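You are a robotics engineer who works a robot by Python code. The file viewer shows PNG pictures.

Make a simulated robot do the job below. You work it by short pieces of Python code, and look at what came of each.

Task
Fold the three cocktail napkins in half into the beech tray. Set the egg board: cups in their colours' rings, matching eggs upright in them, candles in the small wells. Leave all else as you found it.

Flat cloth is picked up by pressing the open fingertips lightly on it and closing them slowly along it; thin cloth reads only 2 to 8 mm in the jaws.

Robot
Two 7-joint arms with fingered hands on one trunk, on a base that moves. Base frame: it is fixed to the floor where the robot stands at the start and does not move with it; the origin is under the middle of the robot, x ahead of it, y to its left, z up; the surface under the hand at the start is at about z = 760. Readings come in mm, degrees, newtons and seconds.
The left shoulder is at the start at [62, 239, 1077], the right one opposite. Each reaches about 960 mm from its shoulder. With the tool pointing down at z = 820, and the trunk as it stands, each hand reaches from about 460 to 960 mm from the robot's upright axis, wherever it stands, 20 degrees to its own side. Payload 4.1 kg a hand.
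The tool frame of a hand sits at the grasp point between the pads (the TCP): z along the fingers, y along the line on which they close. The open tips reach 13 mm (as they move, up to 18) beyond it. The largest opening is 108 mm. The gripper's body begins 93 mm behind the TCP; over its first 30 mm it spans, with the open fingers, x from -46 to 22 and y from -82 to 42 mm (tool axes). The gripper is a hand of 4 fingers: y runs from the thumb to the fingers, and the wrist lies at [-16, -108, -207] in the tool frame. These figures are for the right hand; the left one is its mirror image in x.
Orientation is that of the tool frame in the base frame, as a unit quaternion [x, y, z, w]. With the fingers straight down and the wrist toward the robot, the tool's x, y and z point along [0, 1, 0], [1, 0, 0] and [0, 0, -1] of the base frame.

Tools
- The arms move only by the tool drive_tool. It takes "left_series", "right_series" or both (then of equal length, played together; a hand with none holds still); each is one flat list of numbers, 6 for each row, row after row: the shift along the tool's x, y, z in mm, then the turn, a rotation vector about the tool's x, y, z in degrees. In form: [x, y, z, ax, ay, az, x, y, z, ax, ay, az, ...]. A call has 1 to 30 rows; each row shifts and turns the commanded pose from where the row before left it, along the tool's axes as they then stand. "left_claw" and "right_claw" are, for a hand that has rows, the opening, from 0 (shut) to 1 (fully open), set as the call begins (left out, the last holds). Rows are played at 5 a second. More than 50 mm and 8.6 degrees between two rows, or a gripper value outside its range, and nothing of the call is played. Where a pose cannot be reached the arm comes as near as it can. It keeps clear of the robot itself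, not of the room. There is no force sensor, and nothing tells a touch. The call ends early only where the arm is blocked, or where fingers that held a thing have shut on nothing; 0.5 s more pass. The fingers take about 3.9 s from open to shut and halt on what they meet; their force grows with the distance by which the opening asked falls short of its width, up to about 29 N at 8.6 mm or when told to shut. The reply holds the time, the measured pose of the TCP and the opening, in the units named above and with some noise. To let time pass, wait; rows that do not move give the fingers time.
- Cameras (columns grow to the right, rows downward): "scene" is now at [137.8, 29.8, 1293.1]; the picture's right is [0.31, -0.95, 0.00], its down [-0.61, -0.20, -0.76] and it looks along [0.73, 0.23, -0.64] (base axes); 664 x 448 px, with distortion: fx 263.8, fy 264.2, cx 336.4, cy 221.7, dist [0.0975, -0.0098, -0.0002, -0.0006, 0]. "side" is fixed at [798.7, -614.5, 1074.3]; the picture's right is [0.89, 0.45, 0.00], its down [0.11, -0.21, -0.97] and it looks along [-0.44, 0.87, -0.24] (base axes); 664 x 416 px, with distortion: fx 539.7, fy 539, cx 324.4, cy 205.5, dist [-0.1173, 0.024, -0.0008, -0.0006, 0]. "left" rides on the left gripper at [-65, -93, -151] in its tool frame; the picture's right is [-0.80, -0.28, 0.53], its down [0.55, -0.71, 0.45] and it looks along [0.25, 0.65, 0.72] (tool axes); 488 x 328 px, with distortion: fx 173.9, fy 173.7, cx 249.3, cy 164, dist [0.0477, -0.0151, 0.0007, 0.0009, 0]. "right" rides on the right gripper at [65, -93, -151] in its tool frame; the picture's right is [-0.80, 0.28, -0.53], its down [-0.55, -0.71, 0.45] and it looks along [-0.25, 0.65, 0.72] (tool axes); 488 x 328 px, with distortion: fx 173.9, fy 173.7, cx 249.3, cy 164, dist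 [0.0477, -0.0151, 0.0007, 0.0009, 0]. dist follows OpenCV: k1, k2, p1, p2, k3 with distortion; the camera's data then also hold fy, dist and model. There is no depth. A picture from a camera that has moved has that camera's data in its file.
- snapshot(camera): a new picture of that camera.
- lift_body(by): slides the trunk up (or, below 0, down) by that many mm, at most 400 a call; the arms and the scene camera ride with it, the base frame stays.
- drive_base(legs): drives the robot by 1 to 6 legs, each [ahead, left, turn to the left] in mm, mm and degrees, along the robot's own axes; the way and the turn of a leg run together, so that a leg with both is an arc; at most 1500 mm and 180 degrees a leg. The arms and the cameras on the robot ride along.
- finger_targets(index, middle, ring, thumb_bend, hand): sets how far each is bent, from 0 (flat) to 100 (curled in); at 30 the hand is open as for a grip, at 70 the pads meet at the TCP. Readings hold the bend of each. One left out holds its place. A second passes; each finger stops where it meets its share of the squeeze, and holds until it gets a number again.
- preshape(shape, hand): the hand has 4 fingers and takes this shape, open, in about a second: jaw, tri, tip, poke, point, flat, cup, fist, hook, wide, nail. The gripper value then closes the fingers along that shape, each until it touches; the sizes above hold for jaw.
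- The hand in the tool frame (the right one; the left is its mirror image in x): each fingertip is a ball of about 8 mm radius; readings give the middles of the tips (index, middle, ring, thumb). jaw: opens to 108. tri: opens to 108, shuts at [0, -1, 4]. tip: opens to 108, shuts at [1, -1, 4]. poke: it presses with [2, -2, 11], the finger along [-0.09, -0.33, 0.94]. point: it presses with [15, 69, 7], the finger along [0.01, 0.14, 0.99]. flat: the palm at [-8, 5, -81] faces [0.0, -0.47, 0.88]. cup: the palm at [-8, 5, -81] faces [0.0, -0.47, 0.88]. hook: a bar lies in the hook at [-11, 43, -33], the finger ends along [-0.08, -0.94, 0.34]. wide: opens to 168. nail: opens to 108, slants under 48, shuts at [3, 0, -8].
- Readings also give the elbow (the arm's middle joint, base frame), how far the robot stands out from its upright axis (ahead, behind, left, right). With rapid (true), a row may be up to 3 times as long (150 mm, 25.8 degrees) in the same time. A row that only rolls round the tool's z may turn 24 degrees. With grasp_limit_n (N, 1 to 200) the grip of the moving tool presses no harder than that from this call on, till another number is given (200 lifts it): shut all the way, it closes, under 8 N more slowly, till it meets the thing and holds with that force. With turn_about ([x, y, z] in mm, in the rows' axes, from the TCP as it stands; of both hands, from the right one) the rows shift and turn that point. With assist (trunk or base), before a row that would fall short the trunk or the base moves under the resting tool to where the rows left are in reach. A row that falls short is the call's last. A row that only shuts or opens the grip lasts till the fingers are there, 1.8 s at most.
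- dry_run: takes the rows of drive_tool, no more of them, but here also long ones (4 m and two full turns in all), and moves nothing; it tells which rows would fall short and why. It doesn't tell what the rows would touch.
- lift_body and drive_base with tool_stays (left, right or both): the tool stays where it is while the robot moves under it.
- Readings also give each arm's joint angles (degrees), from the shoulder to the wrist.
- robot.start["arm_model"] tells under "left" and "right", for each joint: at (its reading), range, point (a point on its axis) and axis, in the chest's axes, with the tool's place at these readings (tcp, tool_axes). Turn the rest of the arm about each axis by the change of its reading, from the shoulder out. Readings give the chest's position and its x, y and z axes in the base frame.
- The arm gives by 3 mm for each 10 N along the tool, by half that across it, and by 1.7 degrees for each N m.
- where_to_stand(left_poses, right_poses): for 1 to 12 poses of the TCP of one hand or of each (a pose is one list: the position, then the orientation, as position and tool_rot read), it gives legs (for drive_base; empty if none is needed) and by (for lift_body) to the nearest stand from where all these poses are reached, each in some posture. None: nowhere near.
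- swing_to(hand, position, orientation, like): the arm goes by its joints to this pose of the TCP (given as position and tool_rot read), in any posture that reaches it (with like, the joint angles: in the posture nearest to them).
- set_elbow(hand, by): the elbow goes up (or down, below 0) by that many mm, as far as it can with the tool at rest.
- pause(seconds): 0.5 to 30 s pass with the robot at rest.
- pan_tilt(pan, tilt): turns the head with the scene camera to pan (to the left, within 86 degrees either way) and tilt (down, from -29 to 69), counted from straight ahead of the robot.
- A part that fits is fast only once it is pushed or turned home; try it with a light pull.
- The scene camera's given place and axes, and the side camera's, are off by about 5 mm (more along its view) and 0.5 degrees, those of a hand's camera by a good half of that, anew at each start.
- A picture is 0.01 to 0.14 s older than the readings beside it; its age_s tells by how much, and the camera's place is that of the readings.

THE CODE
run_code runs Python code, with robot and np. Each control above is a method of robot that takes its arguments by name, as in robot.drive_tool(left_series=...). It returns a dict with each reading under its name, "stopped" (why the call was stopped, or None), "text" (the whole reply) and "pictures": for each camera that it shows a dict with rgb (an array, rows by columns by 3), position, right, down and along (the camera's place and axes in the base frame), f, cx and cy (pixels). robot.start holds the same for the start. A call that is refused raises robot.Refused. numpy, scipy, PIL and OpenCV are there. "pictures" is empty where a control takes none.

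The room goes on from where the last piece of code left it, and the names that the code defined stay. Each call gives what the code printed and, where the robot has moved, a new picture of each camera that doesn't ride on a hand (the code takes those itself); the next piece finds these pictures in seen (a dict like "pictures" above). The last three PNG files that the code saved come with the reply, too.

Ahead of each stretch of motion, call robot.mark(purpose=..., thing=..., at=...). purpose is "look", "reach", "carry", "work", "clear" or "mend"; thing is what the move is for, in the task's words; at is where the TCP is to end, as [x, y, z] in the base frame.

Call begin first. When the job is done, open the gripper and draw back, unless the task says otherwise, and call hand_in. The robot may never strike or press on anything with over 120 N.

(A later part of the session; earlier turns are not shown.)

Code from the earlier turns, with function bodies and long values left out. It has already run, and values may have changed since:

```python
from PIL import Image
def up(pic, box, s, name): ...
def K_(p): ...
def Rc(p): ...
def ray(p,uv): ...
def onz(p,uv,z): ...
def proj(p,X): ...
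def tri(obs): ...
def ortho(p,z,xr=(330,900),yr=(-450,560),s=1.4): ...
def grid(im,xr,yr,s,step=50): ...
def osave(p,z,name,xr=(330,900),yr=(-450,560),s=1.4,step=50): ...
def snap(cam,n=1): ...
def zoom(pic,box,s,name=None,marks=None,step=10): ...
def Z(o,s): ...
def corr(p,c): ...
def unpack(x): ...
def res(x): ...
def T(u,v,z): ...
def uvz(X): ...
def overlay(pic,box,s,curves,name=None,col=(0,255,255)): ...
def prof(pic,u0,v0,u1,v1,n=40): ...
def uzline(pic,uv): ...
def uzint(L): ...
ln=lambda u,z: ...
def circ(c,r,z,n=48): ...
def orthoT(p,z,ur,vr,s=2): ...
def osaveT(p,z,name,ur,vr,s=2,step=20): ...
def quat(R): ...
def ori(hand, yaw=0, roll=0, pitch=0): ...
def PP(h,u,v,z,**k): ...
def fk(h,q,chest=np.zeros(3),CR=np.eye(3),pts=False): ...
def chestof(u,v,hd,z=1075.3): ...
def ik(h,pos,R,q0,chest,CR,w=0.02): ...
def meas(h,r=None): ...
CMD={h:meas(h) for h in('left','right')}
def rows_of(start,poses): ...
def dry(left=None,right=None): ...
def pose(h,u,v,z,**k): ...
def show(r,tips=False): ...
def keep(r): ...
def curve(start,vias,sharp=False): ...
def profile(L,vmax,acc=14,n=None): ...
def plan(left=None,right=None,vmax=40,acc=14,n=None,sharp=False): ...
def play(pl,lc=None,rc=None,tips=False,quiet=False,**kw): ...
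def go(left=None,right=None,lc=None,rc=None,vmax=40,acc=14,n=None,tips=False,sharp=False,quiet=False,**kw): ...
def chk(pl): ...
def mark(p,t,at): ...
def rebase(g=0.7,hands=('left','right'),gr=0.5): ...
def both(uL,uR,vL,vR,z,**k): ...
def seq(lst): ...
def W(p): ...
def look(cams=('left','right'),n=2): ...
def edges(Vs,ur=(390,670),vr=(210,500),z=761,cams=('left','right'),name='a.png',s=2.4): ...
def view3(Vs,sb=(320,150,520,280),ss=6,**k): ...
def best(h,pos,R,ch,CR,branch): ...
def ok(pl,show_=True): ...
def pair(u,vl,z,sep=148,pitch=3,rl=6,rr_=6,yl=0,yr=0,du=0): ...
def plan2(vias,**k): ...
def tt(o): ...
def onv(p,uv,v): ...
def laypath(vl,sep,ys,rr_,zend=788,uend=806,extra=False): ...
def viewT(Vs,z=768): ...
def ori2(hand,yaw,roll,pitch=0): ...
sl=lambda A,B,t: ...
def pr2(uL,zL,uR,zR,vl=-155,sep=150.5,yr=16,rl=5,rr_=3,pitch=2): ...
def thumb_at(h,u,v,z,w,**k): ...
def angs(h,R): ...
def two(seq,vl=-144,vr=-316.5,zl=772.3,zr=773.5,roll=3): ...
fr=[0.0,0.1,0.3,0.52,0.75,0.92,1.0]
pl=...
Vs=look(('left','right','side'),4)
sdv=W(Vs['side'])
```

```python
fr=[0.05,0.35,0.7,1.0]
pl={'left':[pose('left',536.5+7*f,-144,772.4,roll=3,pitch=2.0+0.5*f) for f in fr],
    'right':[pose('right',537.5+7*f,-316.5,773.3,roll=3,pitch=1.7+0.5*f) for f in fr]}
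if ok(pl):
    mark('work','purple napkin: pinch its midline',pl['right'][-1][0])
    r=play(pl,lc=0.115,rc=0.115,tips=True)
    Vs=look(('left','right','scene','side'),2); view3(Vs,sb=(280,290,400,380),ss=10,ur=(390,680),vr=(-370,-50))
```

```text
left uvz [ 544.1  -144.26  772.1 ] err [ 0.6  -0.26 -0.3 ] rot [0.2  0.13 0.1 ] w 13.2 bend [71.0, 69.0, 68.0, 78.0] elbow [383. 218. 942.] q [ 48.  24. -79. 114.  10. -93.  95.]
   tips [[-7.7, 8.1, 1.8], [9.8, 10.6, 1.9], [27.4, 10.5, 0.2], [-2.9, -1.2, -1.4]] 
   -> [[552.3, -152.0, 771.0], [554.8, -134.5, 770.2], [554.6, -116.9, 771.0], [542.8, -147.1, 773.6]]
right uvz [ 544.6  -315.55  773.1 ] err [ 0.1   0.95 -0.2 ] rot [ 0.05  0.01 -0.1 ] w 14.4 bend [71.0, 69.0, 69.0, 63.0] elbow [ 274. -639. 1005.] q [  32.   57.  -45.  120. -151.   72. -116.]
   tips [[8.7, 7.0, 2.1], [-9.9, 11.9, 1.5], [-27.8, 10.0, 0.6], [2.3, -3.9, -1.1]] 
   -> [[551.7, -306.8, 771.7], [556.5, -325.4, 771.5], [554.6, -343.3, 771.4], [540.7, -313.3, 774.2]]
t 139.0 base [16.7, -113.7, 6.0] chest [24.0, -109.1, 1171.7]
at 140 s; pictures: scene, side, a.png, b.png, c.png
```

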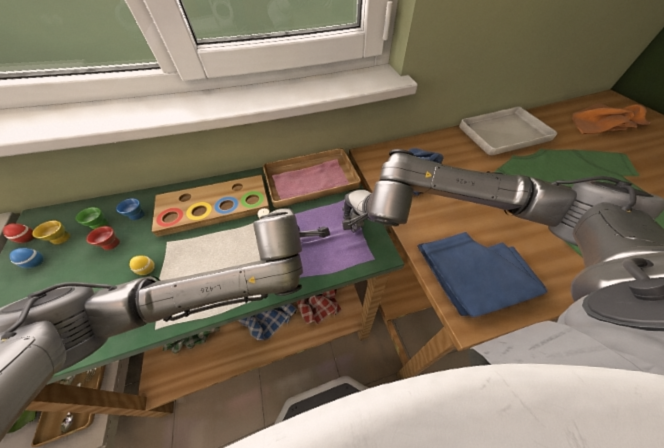

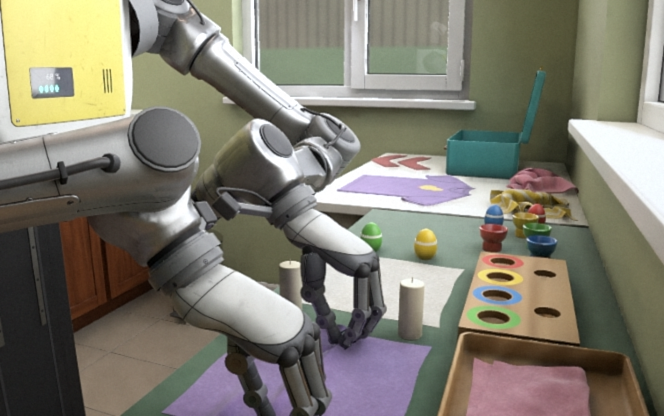

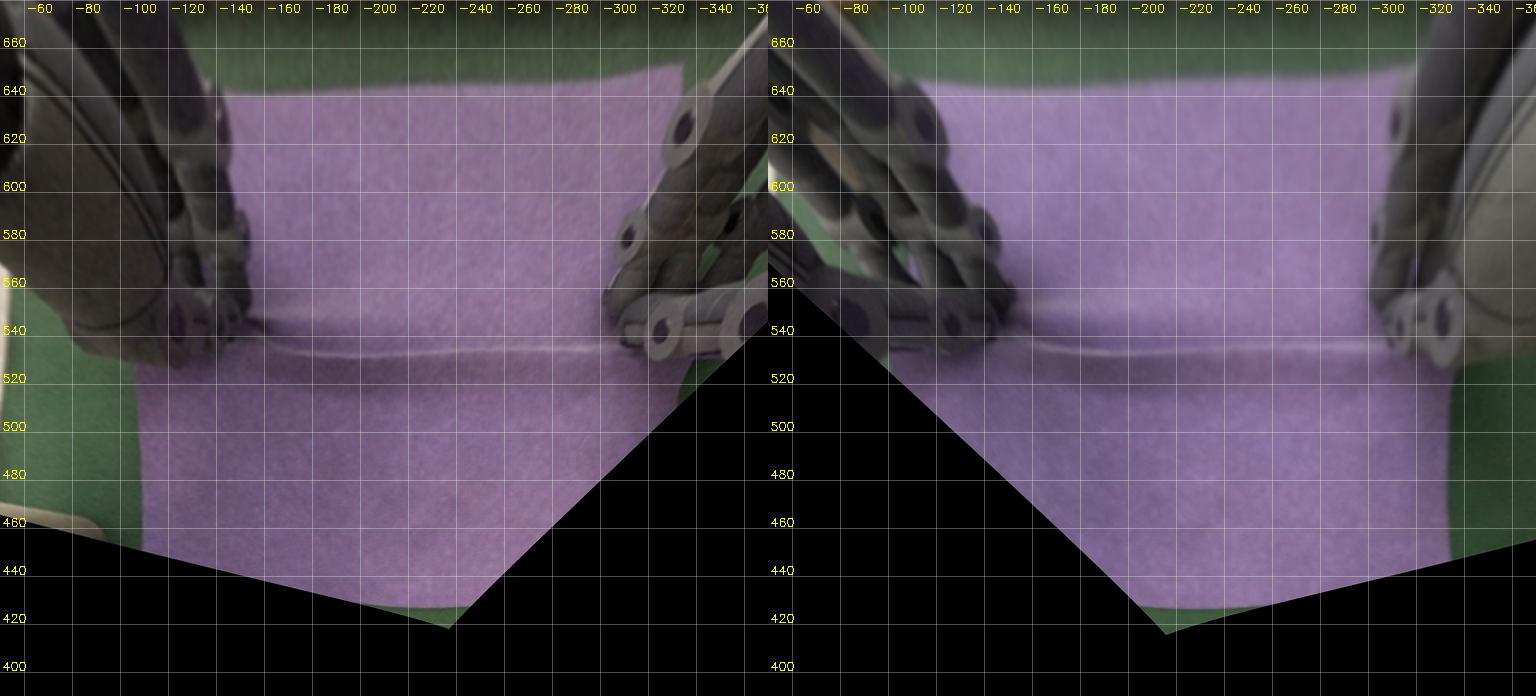

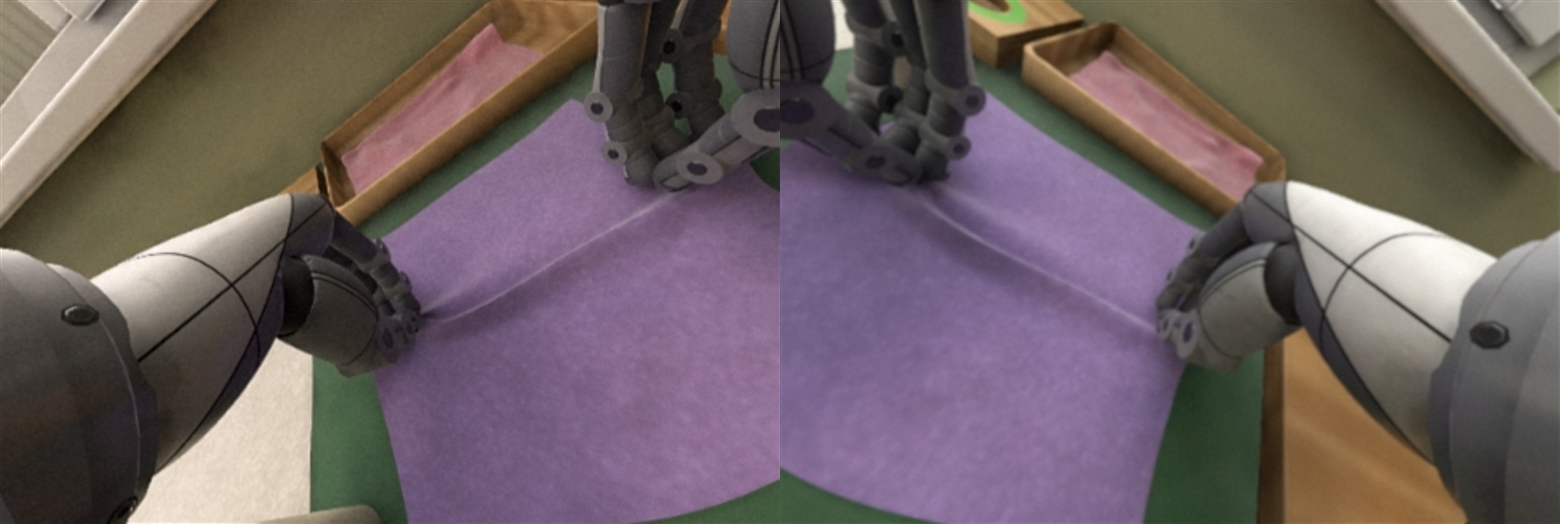

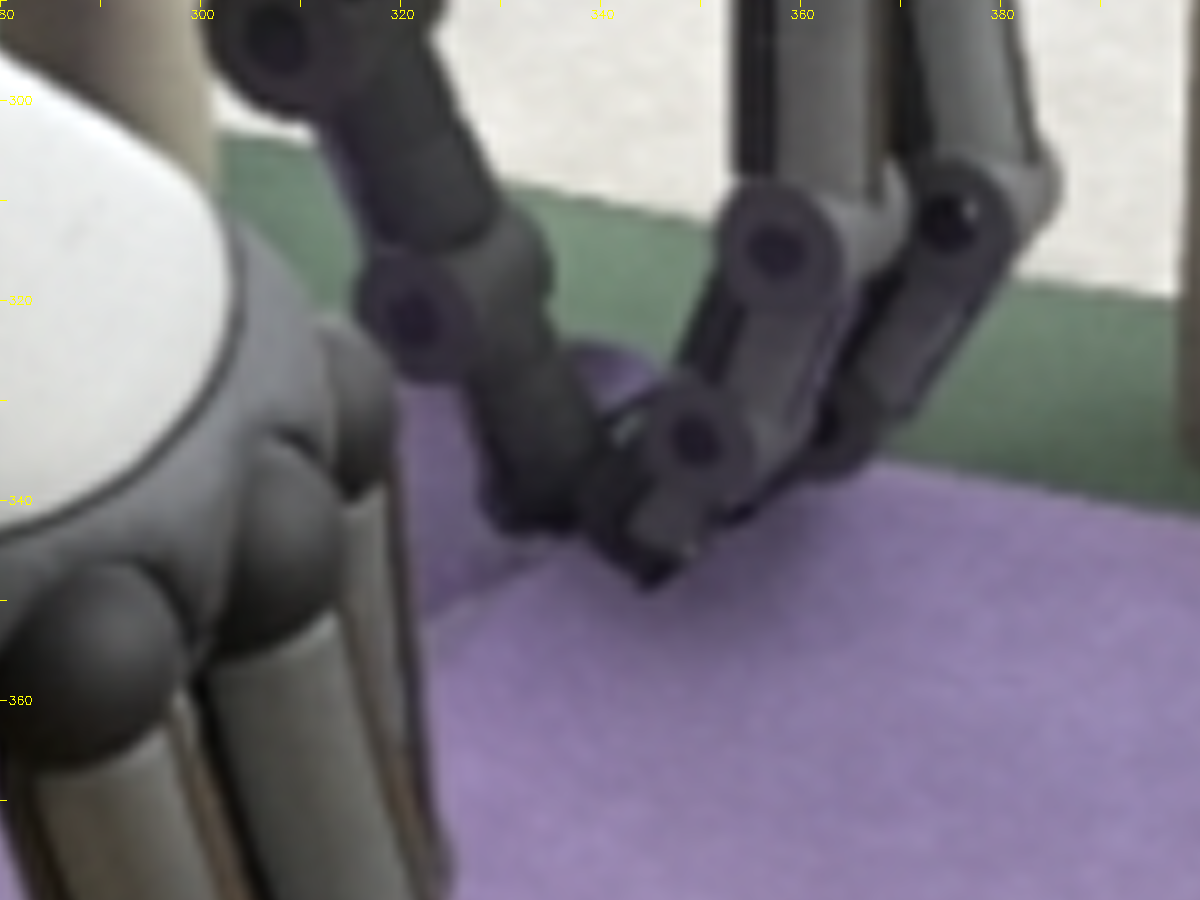

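```python
Vs=look(('left','right'),5)
g=lambda im: (255*(im/255.)**0.6).astype(np.uint8)
Image.fromarray(g(np.hstack([zoom(Vs['left'],(370,70,488,160),7),zoom(Vs['right'],(15,60,133,150),7)]))).save('b.png')
Image.fromarray(g(np.hstack([zoom(Vs['left'],(215,165,315,250),8),zoom(Vs['right'],(185,165,285,250),8)]))).save('c.png')
print(Vs['left']['r']['text'][:1500])
```

```text
taken
at 140 s; pictures: b.png, c.png
```

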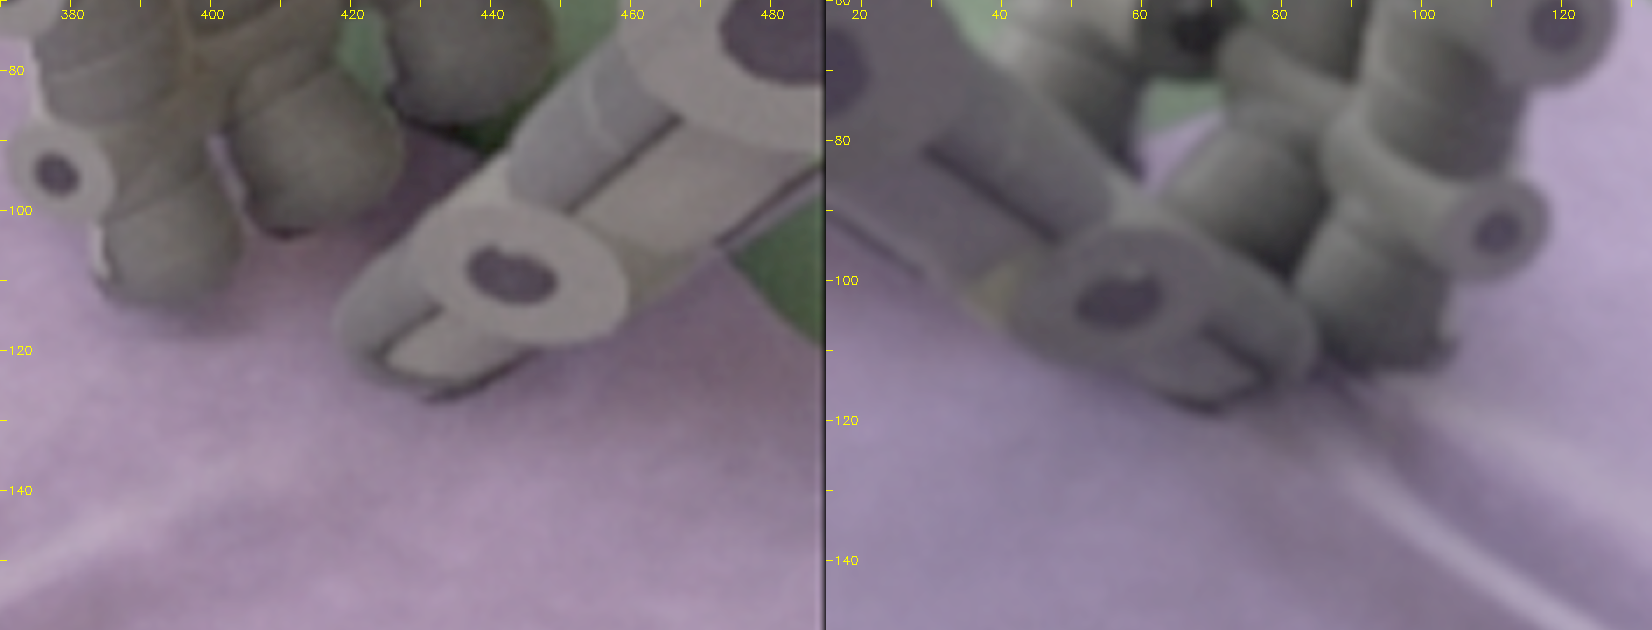

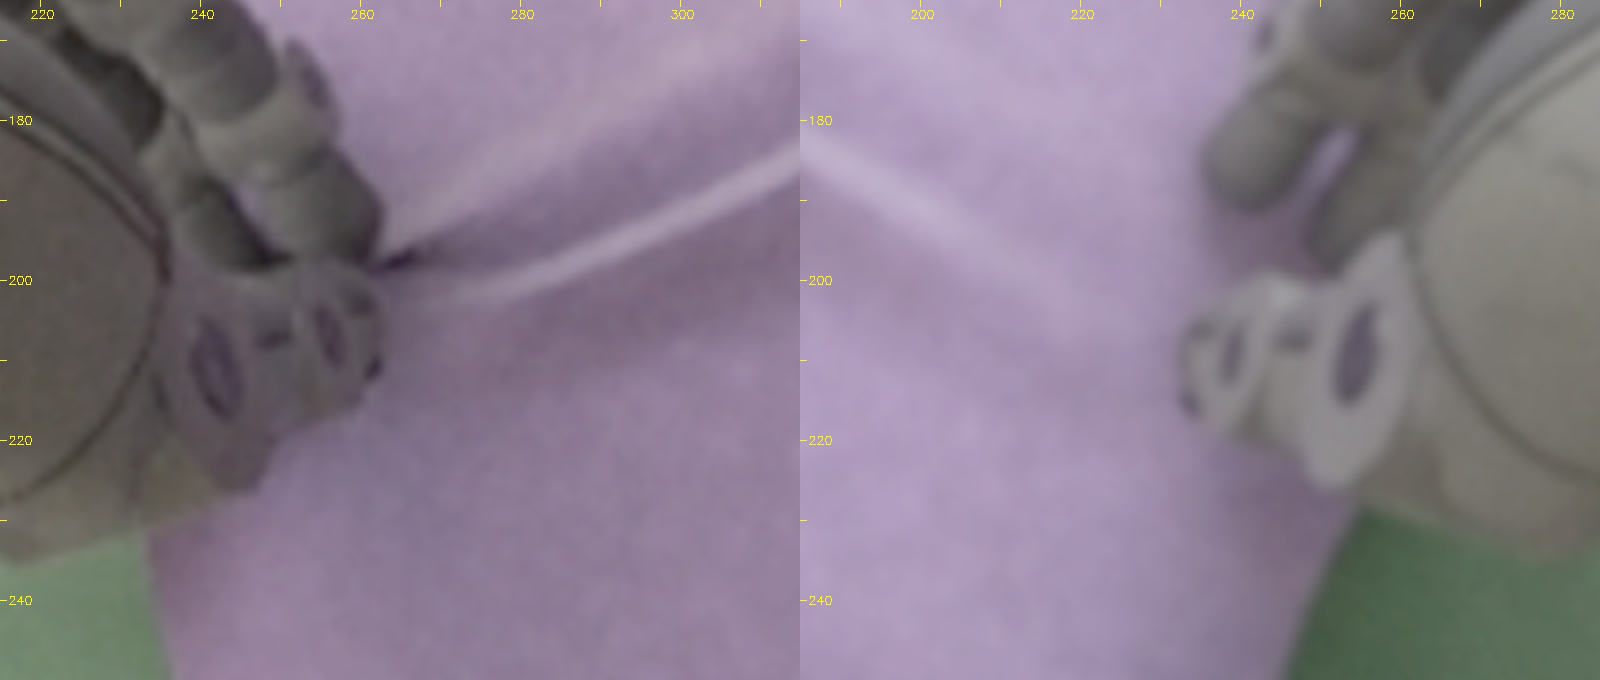

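```python
r=keep(robot.pause(seconds=0.5)); show(r,True); print(r['text'])
Vs=look(('left','right','scene','side'),2); view3(Vs,sb=(280,290,400,380),ss=10,ur=(390,680),vr=(-370,-50))
```

```text
left uvz [ 543.87 -144.54  772.4 ] err [ 0.37 -0.54  0.  ] rot [ 0.19 -0.03  0.02] w 5.2 bend [69.0, 68.0, 70.0, 69.0] elbow [383. 218. 942.] q [ 48.  24. -79. 114.  10. -93.  95.]
   tips [[-7.8, 9.6, 3.5], [10.5, 10.3, 4.4], [27.9, 6.0, 0.1], [-0.7, -9.2, 2.9]] 
   -> [[553.6, -152.5, 769.7], [554.4, -134.2, 767.9], [549.9, -116.7, 771.2], [534.8, -145.4, 769.1]]
right uvz [ 544.69 -315.66  773.5 ] err [0.19 0.84 0.2 ] rot [ 0.06  0.01 -0.18] w 14.0 bend [66.0, 66.0, 65.0, 65.0] elbow [ 274. -639. 1005.] q [  32.   57.  -45.  120. -151.   72. -116.]
   tips [[8.7, 12.6, 3.9], [-10.1, 14.5, 4.1], [-28.3, 13.6, 0.4], [-0.5, -14.6, 3.0]] 
   -> [[557.5, -306.8, 770.6], [559.3, -325.6, 769.4], [558.2, -344.0, 772.1], [530.2, -315.9, 769.9]]
t 140.1 base [16.7, -113.7, 6.0] chest [23.9, -109.1, 1171.7]
time: 140.1
left_position: [556.0, -86.9, 772.4]
left_tool_rot: [0.668, 0.743, 0.0, 0.033]
left_gripper_width: 5.2
left_shape: jaw
left_bend: [69.0, 68.0, 70.0, 69.0]
left_fingertips: [[-7.8, 9.6, 3.5], [10.5, 10.3, 4.4], [27.9, 6.0, 0.1], [-0.7, -9.2, 2.9]]
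left_joint angles: [48.0, 24.2, -79.0, 114.1, 10.3, -93.0, 95.1]
left_elbow: [358.0, 257.0, 942.0]
right_position: [574.7, -257.0, 773.5]
right_tool_rot: [0.67, 0.741, 0.032, -0.007]
right_gripper_width: 14.0
right_shape: jaw
right_bend: [66.0, 66.0, 65.0, 65.0]
right_fingertips: [[8.7, 12.6, 3.9], [-10.1, 14.5, 4.1], [-28.3, 13.6, 0.4], [-0.5, -14.6, 3.0]]
right_joint angles: [32.3, 57.0, -45.3, 119.9, -150.6, 71.8, -115.9]
right_elbow: [339.0, -607.0, 1005.0]
trunk travel left (down, up): [-678.0, 262.0]
robot x, y, heading: [16.7, -113.7, 6.0]
stands out: [590.0, 290.0, 380.0, 610.0]
chest position: [23.9, -109.1, 1171.7]
chest axes: [[0.9944, 0.1058, -0.0036], [-0.1058, 0.9944, 0.0011], [0.0037, -0.0007, 1.0]]
head pan, tilt: [-18.0, 52.0]
at 140 s; pictures: scene, side, a.png, b.png, c.png
```

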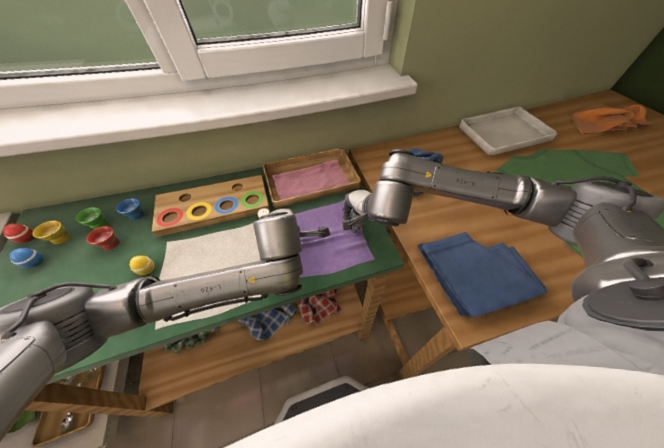

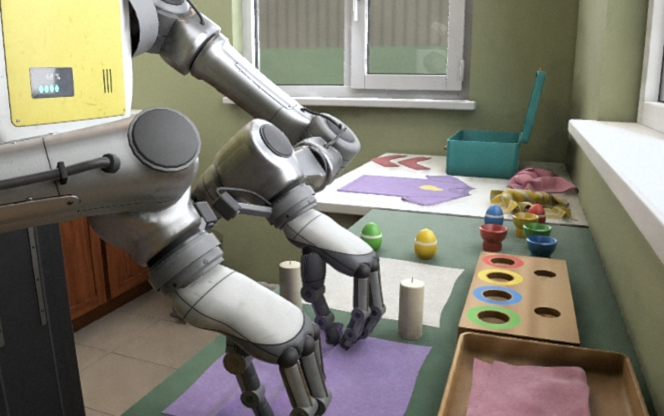

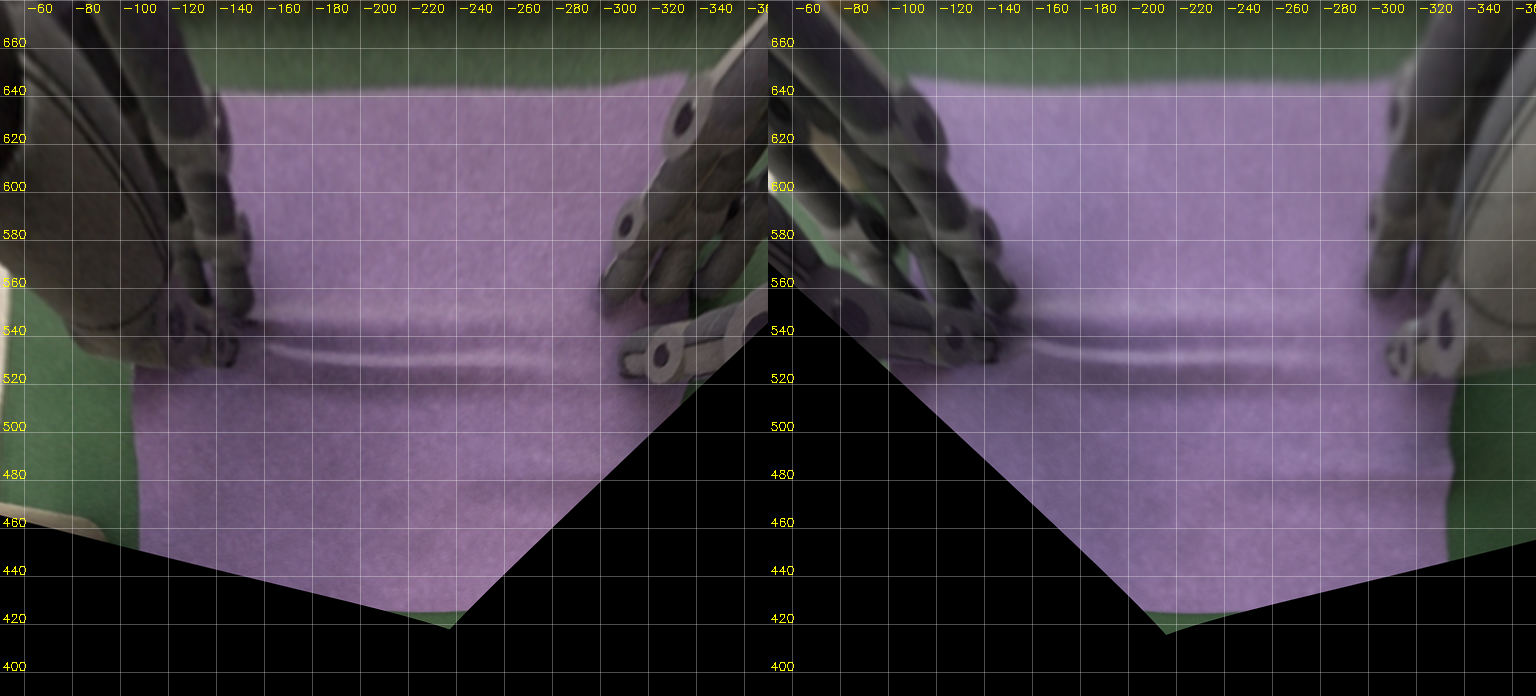

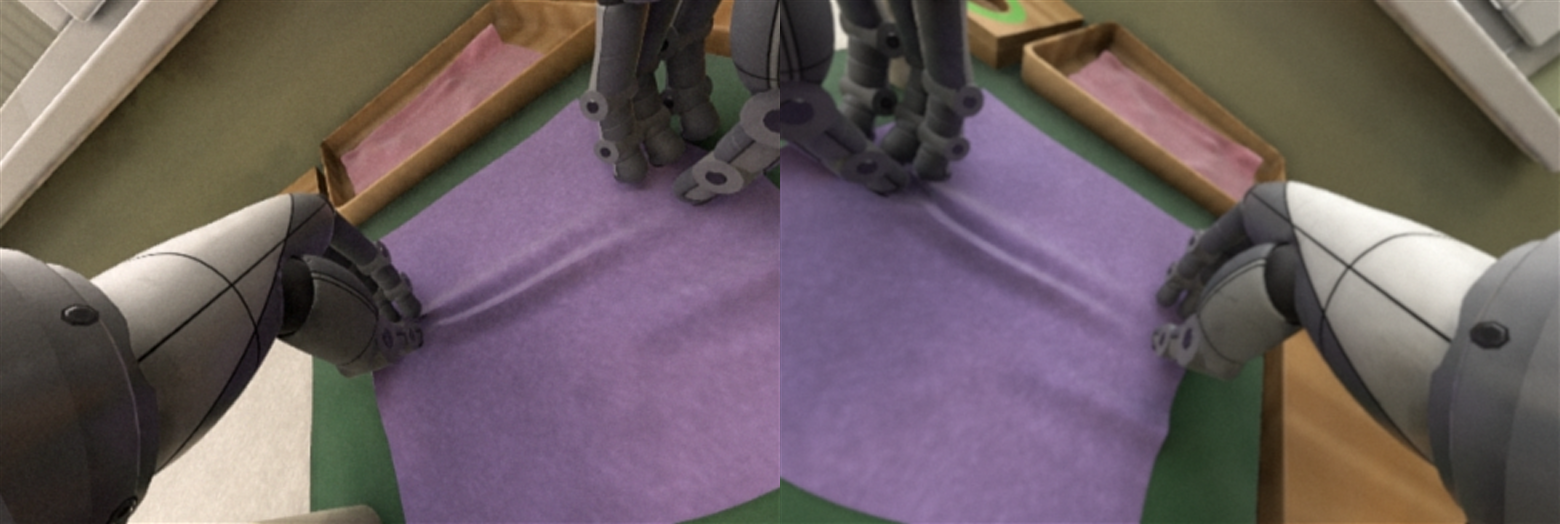

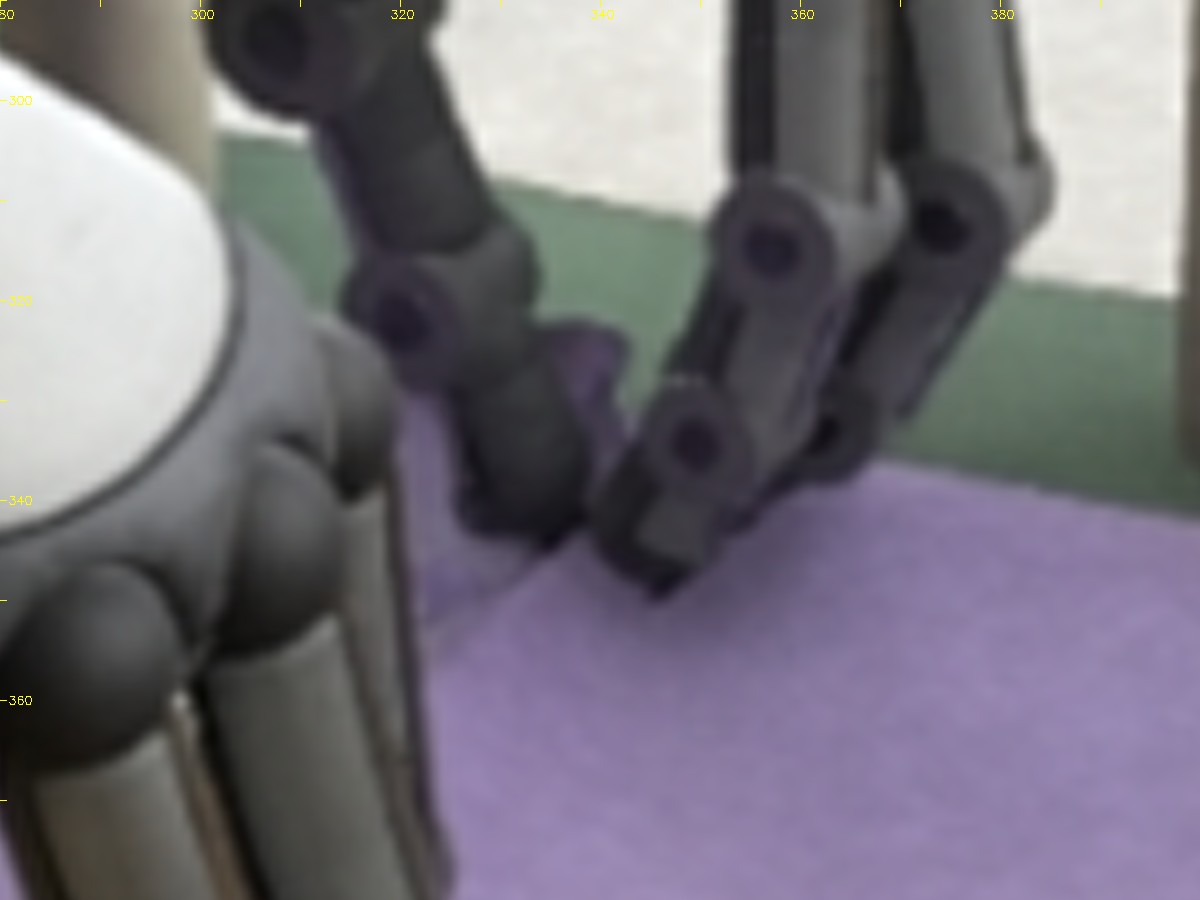

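```python
zl=[0,0,0,0,0,2,7,14,20,24,25]
zr=[4,8,11,12,12,12,12,12,12,12,12]
pl={'left':[pose('left',543.5,-144-0.08*z,772.4+z,roll=3,pitch=2.5) for z in zl],
    'right':[pose('right',544.5-3*i/10,-316.5,773.3+z,roll=3,pitch=2.2-1.2*i/10) for i,z in enumerate(zr)]}
if ok(pl):
    mark('work','purple napkin: raise the left pinch',pl['left'][-1][0])
    r=play(pl,lc=0.0,rc=0.45,tips=True,grasp_limit_n=14)
    Vs=look(('left','right','scene','side'),2); view3(Vs,sb=(260,270,460,416),ss=6,ur=(390,680),vr=(-370,-50))
```

```text
STOPPED stopped in row 11 (left hand): the held thing left the tool; the commanded pose is now the measured one
time: 143.0
left_position: [556.1, -88.9, 796.7]
left_tool_rot: [0.668, 0.743, 0.0, 0.033]
left_gripper_width: 0.0
left_shape: jaw
left_bend: [70.0, 71.0, 71.0, 70.0]
left_fingertips: [[-9.0, 6.0, 4.2], [9.4, 4.0, 4.3], [27.6, 4.0, 0.1], [-2.1, -5.0, 2.4]]
left_joint angles: [49.2, 24.0, -77.1, 116.4, 12.2, -96.1, 94.2]
left_elbow: [365.0, 254.0, 949.0]
right_position: [572.1, -257.2, 784.7]
right_tool_rot: [0.671, 0.741, 0.025, -0.014]
right_gripper_width: 48.4
right_shape: jaw
right_bend: [52.0, 53.0, 52.0, 53.0]
right_fingertips: [[8.2, 32.0, 4.6], [-9.6, 31.0, 4.3], [-28.3, 31.8, 0.0], [-2.8, -32.5, 2.7]]
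right_joint angles: [33.5, 57.7, -44.9, 120.5, -148.0, 73.3, -116.2]
right_elbow: [343.9, -608.0, 1012.0]
left joints allow a turn about the tool's z of: [90.0, -30.0]
right joints allow a turn about the tool's z of: [50.0, -40.0]
trunk travel left (down, up): [-679.0, 261.0]
robot x, y, heading: [16.7, -113.7, 6.0]
stands out: [600.0, 290.0, 380.0, 610.0]
chest position: [24.0, -109.2, 1171.7]
chest axes: [[0.9944, 0.1058, -0.0037], [-0.1058, 0.9944, 0.0012], [0.0038, -0.0008, 1.0]]
head pan, tilt: [-18.0, 52.0]
stopped in row 11 (left hand): the held thing left the tool; the commanded pose is now the measured one
left uvz [ 543.76 -146.54  796.7 ] err [ 0.26 -0.54 -0.7 ] rot [ 0.19 -0.03  0.02] w 0.0 bend [70.0, 71.0, 71.0, 70.0] elbow [390. 214. 949.] q [ 49.  24. -77. 116.  12. -96.  94.]
   tips [[-9.0, 6.0, 4.2], [9.4, 4.0, 4.3], [27.6, 4.0, 0.1], [-2.1, -5.0, 2.4]] 
   -> [[549.9, -155.7, 793.2], [547.9, -137.4, 792.1], [547.8, -119.0, 795.4], [538.9, -148.8, 794.2]]
right uvz [ 542.08 -315.59  784.7 ] err [ 0.58  0.91 -0.6 ] rot [ 0.11 -0.05 -0.3 ] w 48.4 bend [52.0, 53.0, 52.0, 53.0] elbow [ 278. -641. 1012.] q [  34.   58.  -45.  120. -148.   73. -116.]
   tips [[8.2, 32.0, 4.6], [-9.6, 31.0, 4.3], [-28.3, 31.8, 0.0], [-2.8, -32.5, 2.7]] 
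   -> [[574.2, -307.4, 781.1], [573.1, -325.1, 780.5], [573.7, -344.0, 783.7], [509.6, -318.0, 781.3]]
t 143.0 base [16.7, -113.7, 6.0] chest [24.0, -109.2, 1171.7]
at 143 s; pictures: scene, side, a.png, b.png, c.png
```

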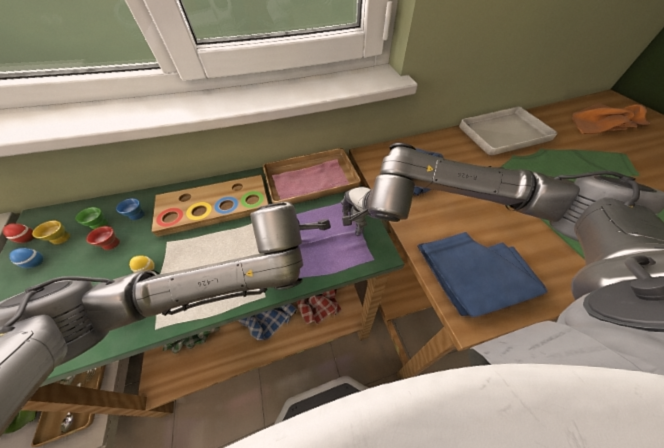

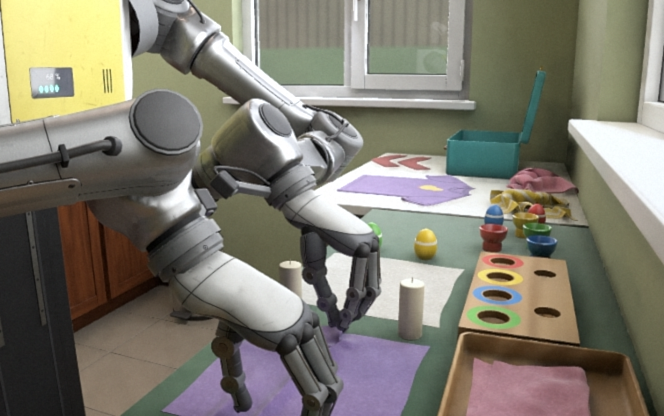

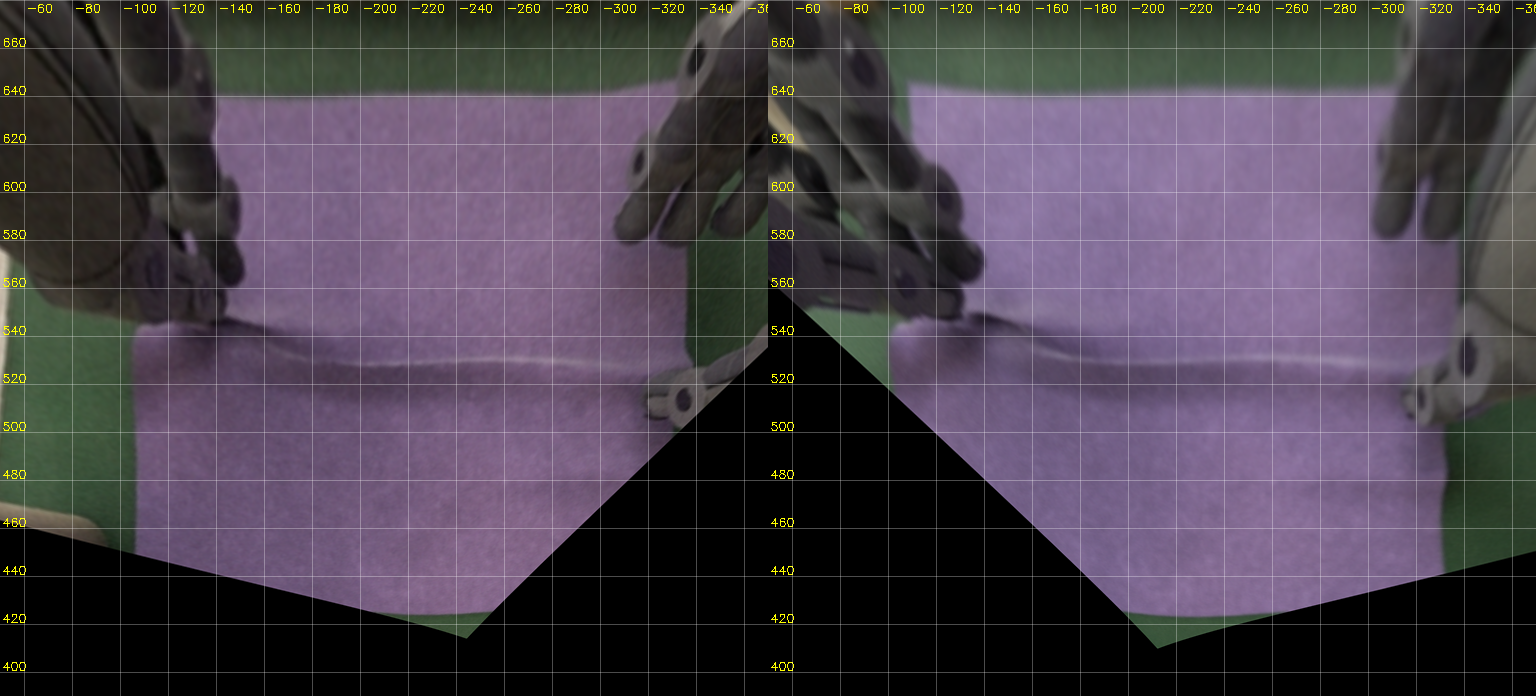

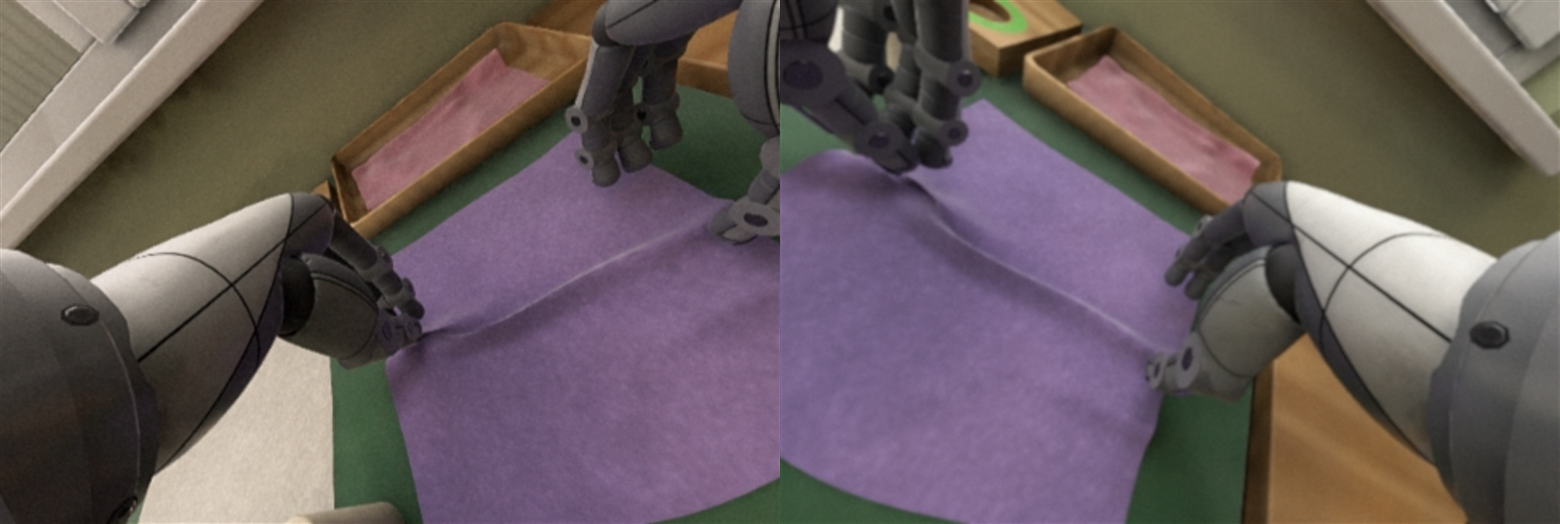

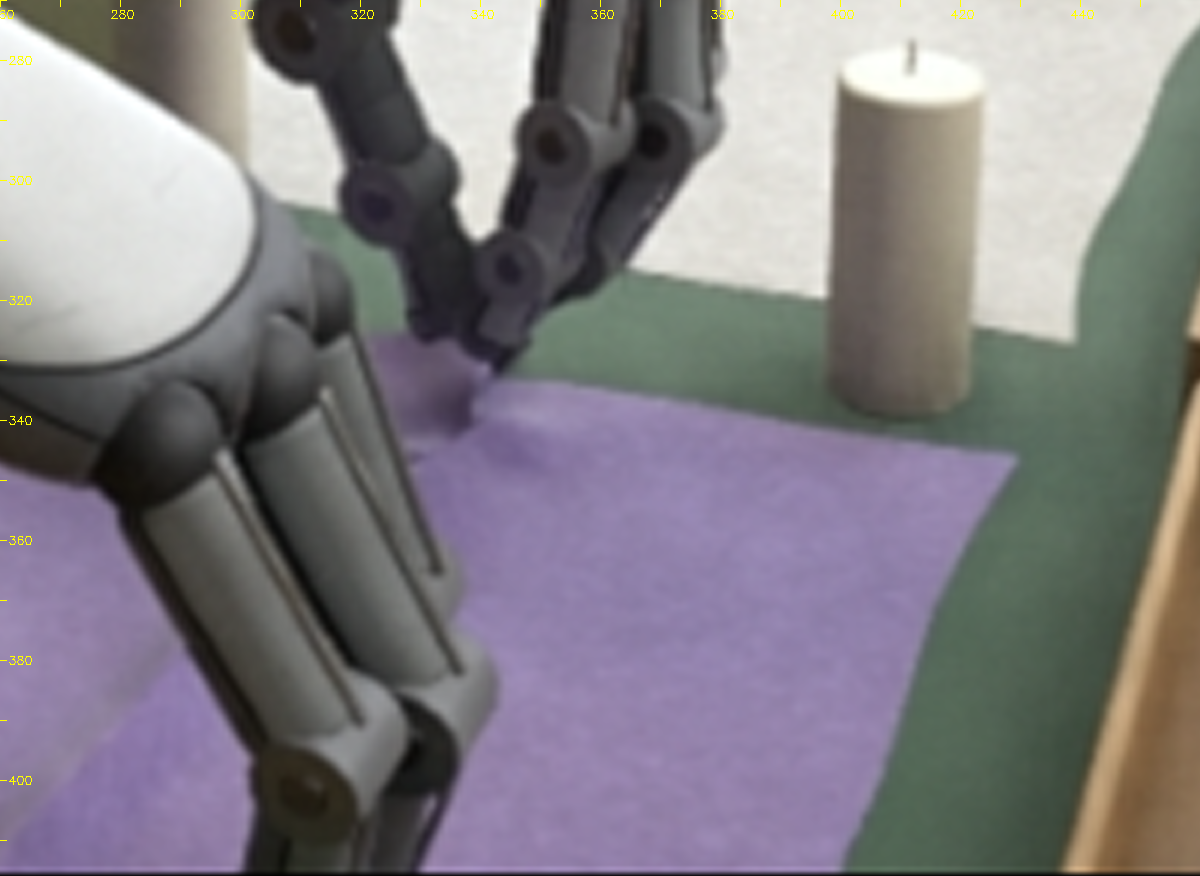

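```python
for h in('left','right'): CMD[h]=meas(h)
Vs=look(('left','right','side','scene'),5)
Image.fromarray(g(np.hstack([zoom(Vs['left'],(225,175,325,255),8),zoom(Vs['right'],(25,80,125,160),8)]))).save('b.png')
Image.fromarray(g(zoom(Vs['side'],(300,305,370,360),16))).save('c.png')
Image.fromarray(np.hstack([osaveT(W(Vs['scene']),761,None,(390,680),(-370,-50),2.4,20),osaveT(W(Vs['side']),761,None,(390,680),(-370,-50),2.4,20)])).save('a.png')
```

```text
at 143 s; pictures: b.png, c.png, a.png
```

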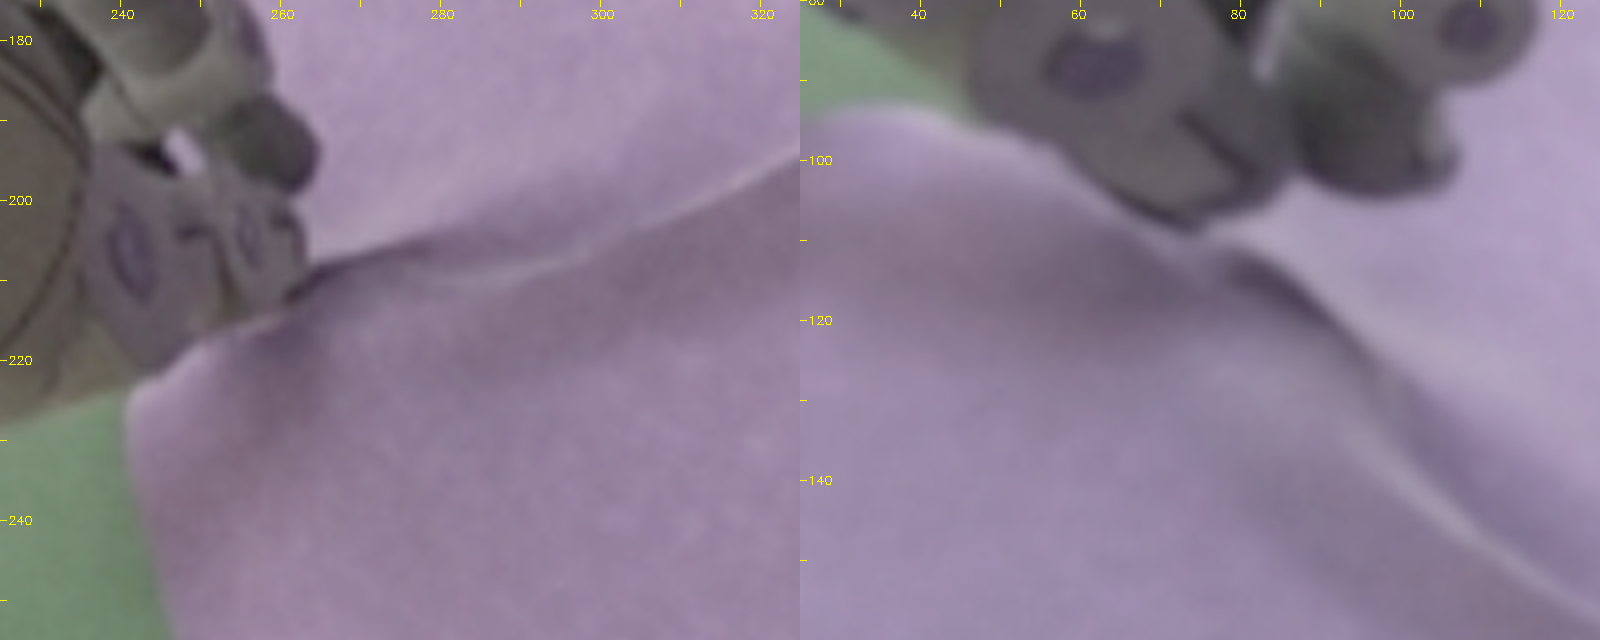

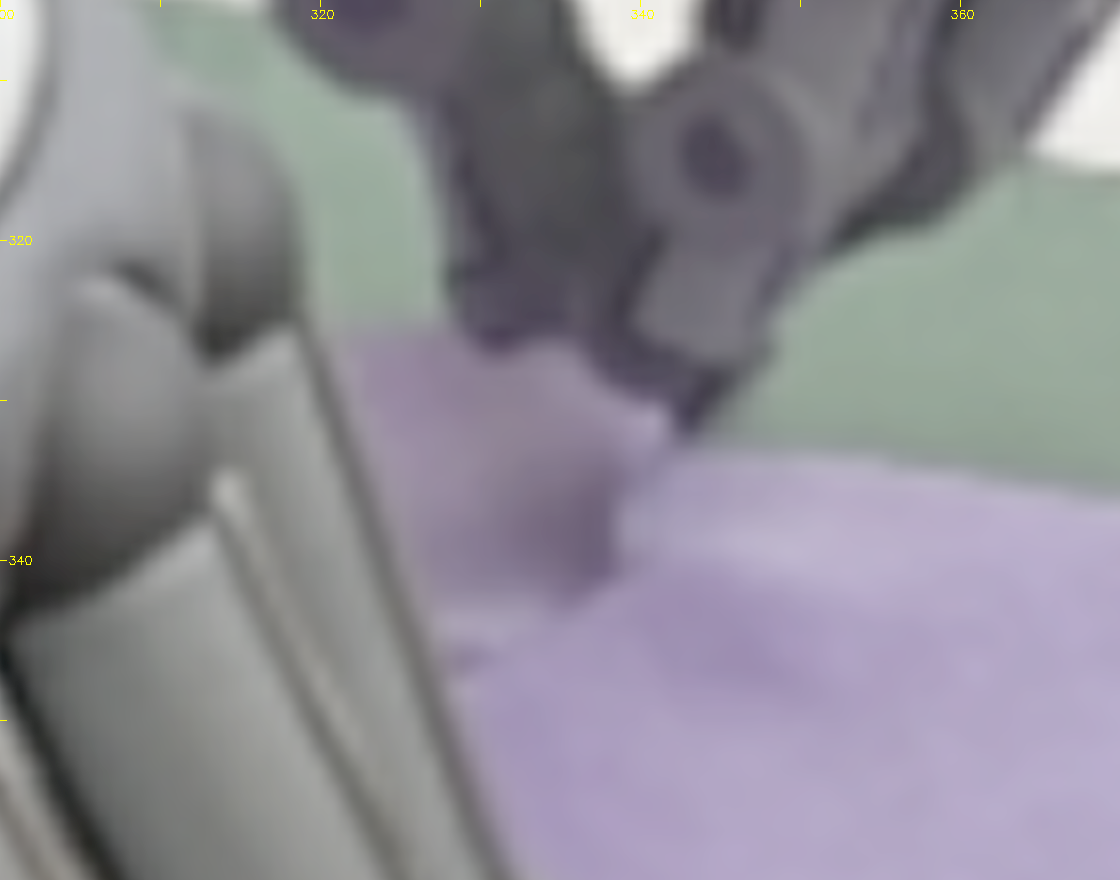

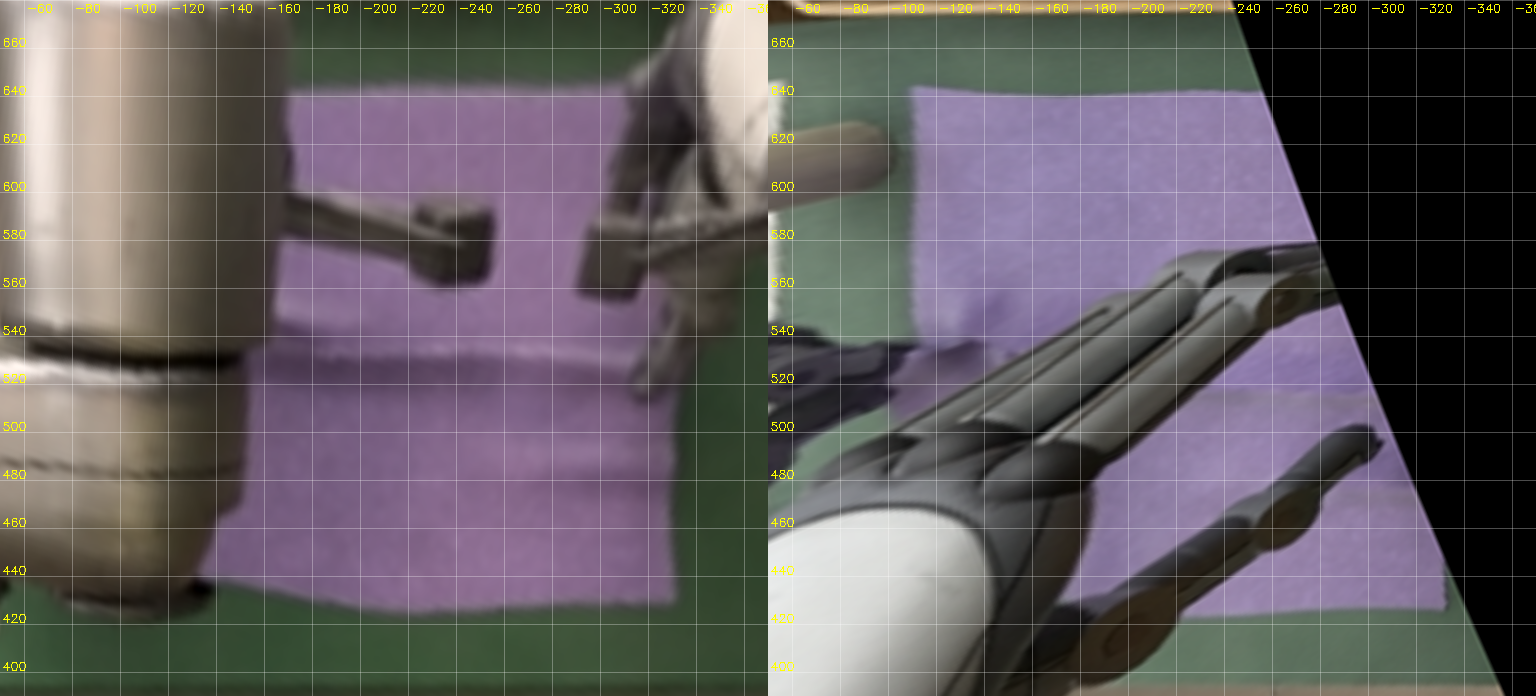

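```python
Lc,Rc_,Sd=W(Vs['left']),W(Vs['right']),W(Vs['side'])
def ontab(p,px,z): return uvz(onz(p,px,z)).round(1)
for px in[(264,208.3),(270,206.8),(278,205),(262,212),(250,218),(242,224)]:
    print('L',px,[ontab(Lc,px,z).tolist() for z in(767,771,775)])
for px in[(72,110),(80,110.7),(86,115),(92,121),(96,126),(60,103),(40,93)]:
    print('R',px,[ontab(Rc_,px,z).tolist() for z in(767,771,775)])
for px in[(341,331),(338.5,335),(338.5,340),(336,342.5),(331,346)]:
    print('S',px,[ontab(Sd,px,z).tolist() for z in(767,771,775)])
```

```text
L (264, 208.3) [[544.7, -145.4, 767.0], [542.5, -146.7, 771.0], [540.3, -148.0, 775.0]]
L (270, 206.8) [[542.6, -153.0, 767.0], [540.4, -154.1, 771.0], [538.2, -155.3, 775.0]]
L (278, 205) [[539.7, -162.7, 767.0], [537.6, -163.6, 771.0], [535.5, -164.5, 775.0]]
L (262, 212) [[541.8, -141.5, 767.0], [539.6, -142.9, 771.0], [537.5, -144.3, 775.0]]
L (250, 218) [[542.6, -124.5, 767.0], [540.5, -126.3, 771.0], [538.3, -128.0, 775.0]]
L (242, 224) [[540.9, -112.1, 767.0], [538.8, -114.2, 771.0], [536.6, -116.2, 775.0]]
R (72, 110) [[542.7, -134.6, 767.0], [540.5, -137.5, 771.0], [538.2, -140.4, 775.0]]
R (80, 110.7) [[546.1, -138.5, 767.0], [543.7, -141.3, 771.0], [541.4, -144.1, 775.0]]
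R (86, 115) [[545.2, -144.4, 767.0], [542.9, -147.1, 771.0], [540.6, -149.7, 775.0]]
R (92, 121) [[542.8, -151.7, 767.0], [540.5, -154.2, 771.0], [538.2, -156.7, 775.0]]
R (96, 126) [[540.3, -157.3, 767.0], [538.0, -159.7, 771.0], [535.8, -162.1, 775.0]]
R (60, 103) [[543.1, -124.3, 767.0], [540.8, -127.4, 771.0], [538.5, -130.6, 775.0]]
R (40, 93) [[542.1, -109.0, 767.0], [539.8, -112.5, 771.0], [537.6, -116.0, 775.0]]
S (341, 331) [[536.4, -120.1, 767.0], [538.9, -127.6, 771.0], [541.4, -135.1, 775.0]]
S (338.5, 335) [[537.0, -131.2, 767.0], [539.5, -138.5, 771.0], [542.0, -145.9, 775.0]]
S (338.5, 340) [[541.2, -143.3, 767.0], [543.6, -150.5, 771.0], [546.1, -157.7, 775.0]]
S (336, 342.5) [[540.5, -150.2, 767.0], [543.0, -157.3, 771.0], [545.4, -164.4, 775.0]]
S (331, 346) [[537.9, -160.3, 767.0], [540.4, -167.3, 771.0], [542.9, -174.2, 775.0]]
at 143 s; pictures: none, as the robot has not moved
```

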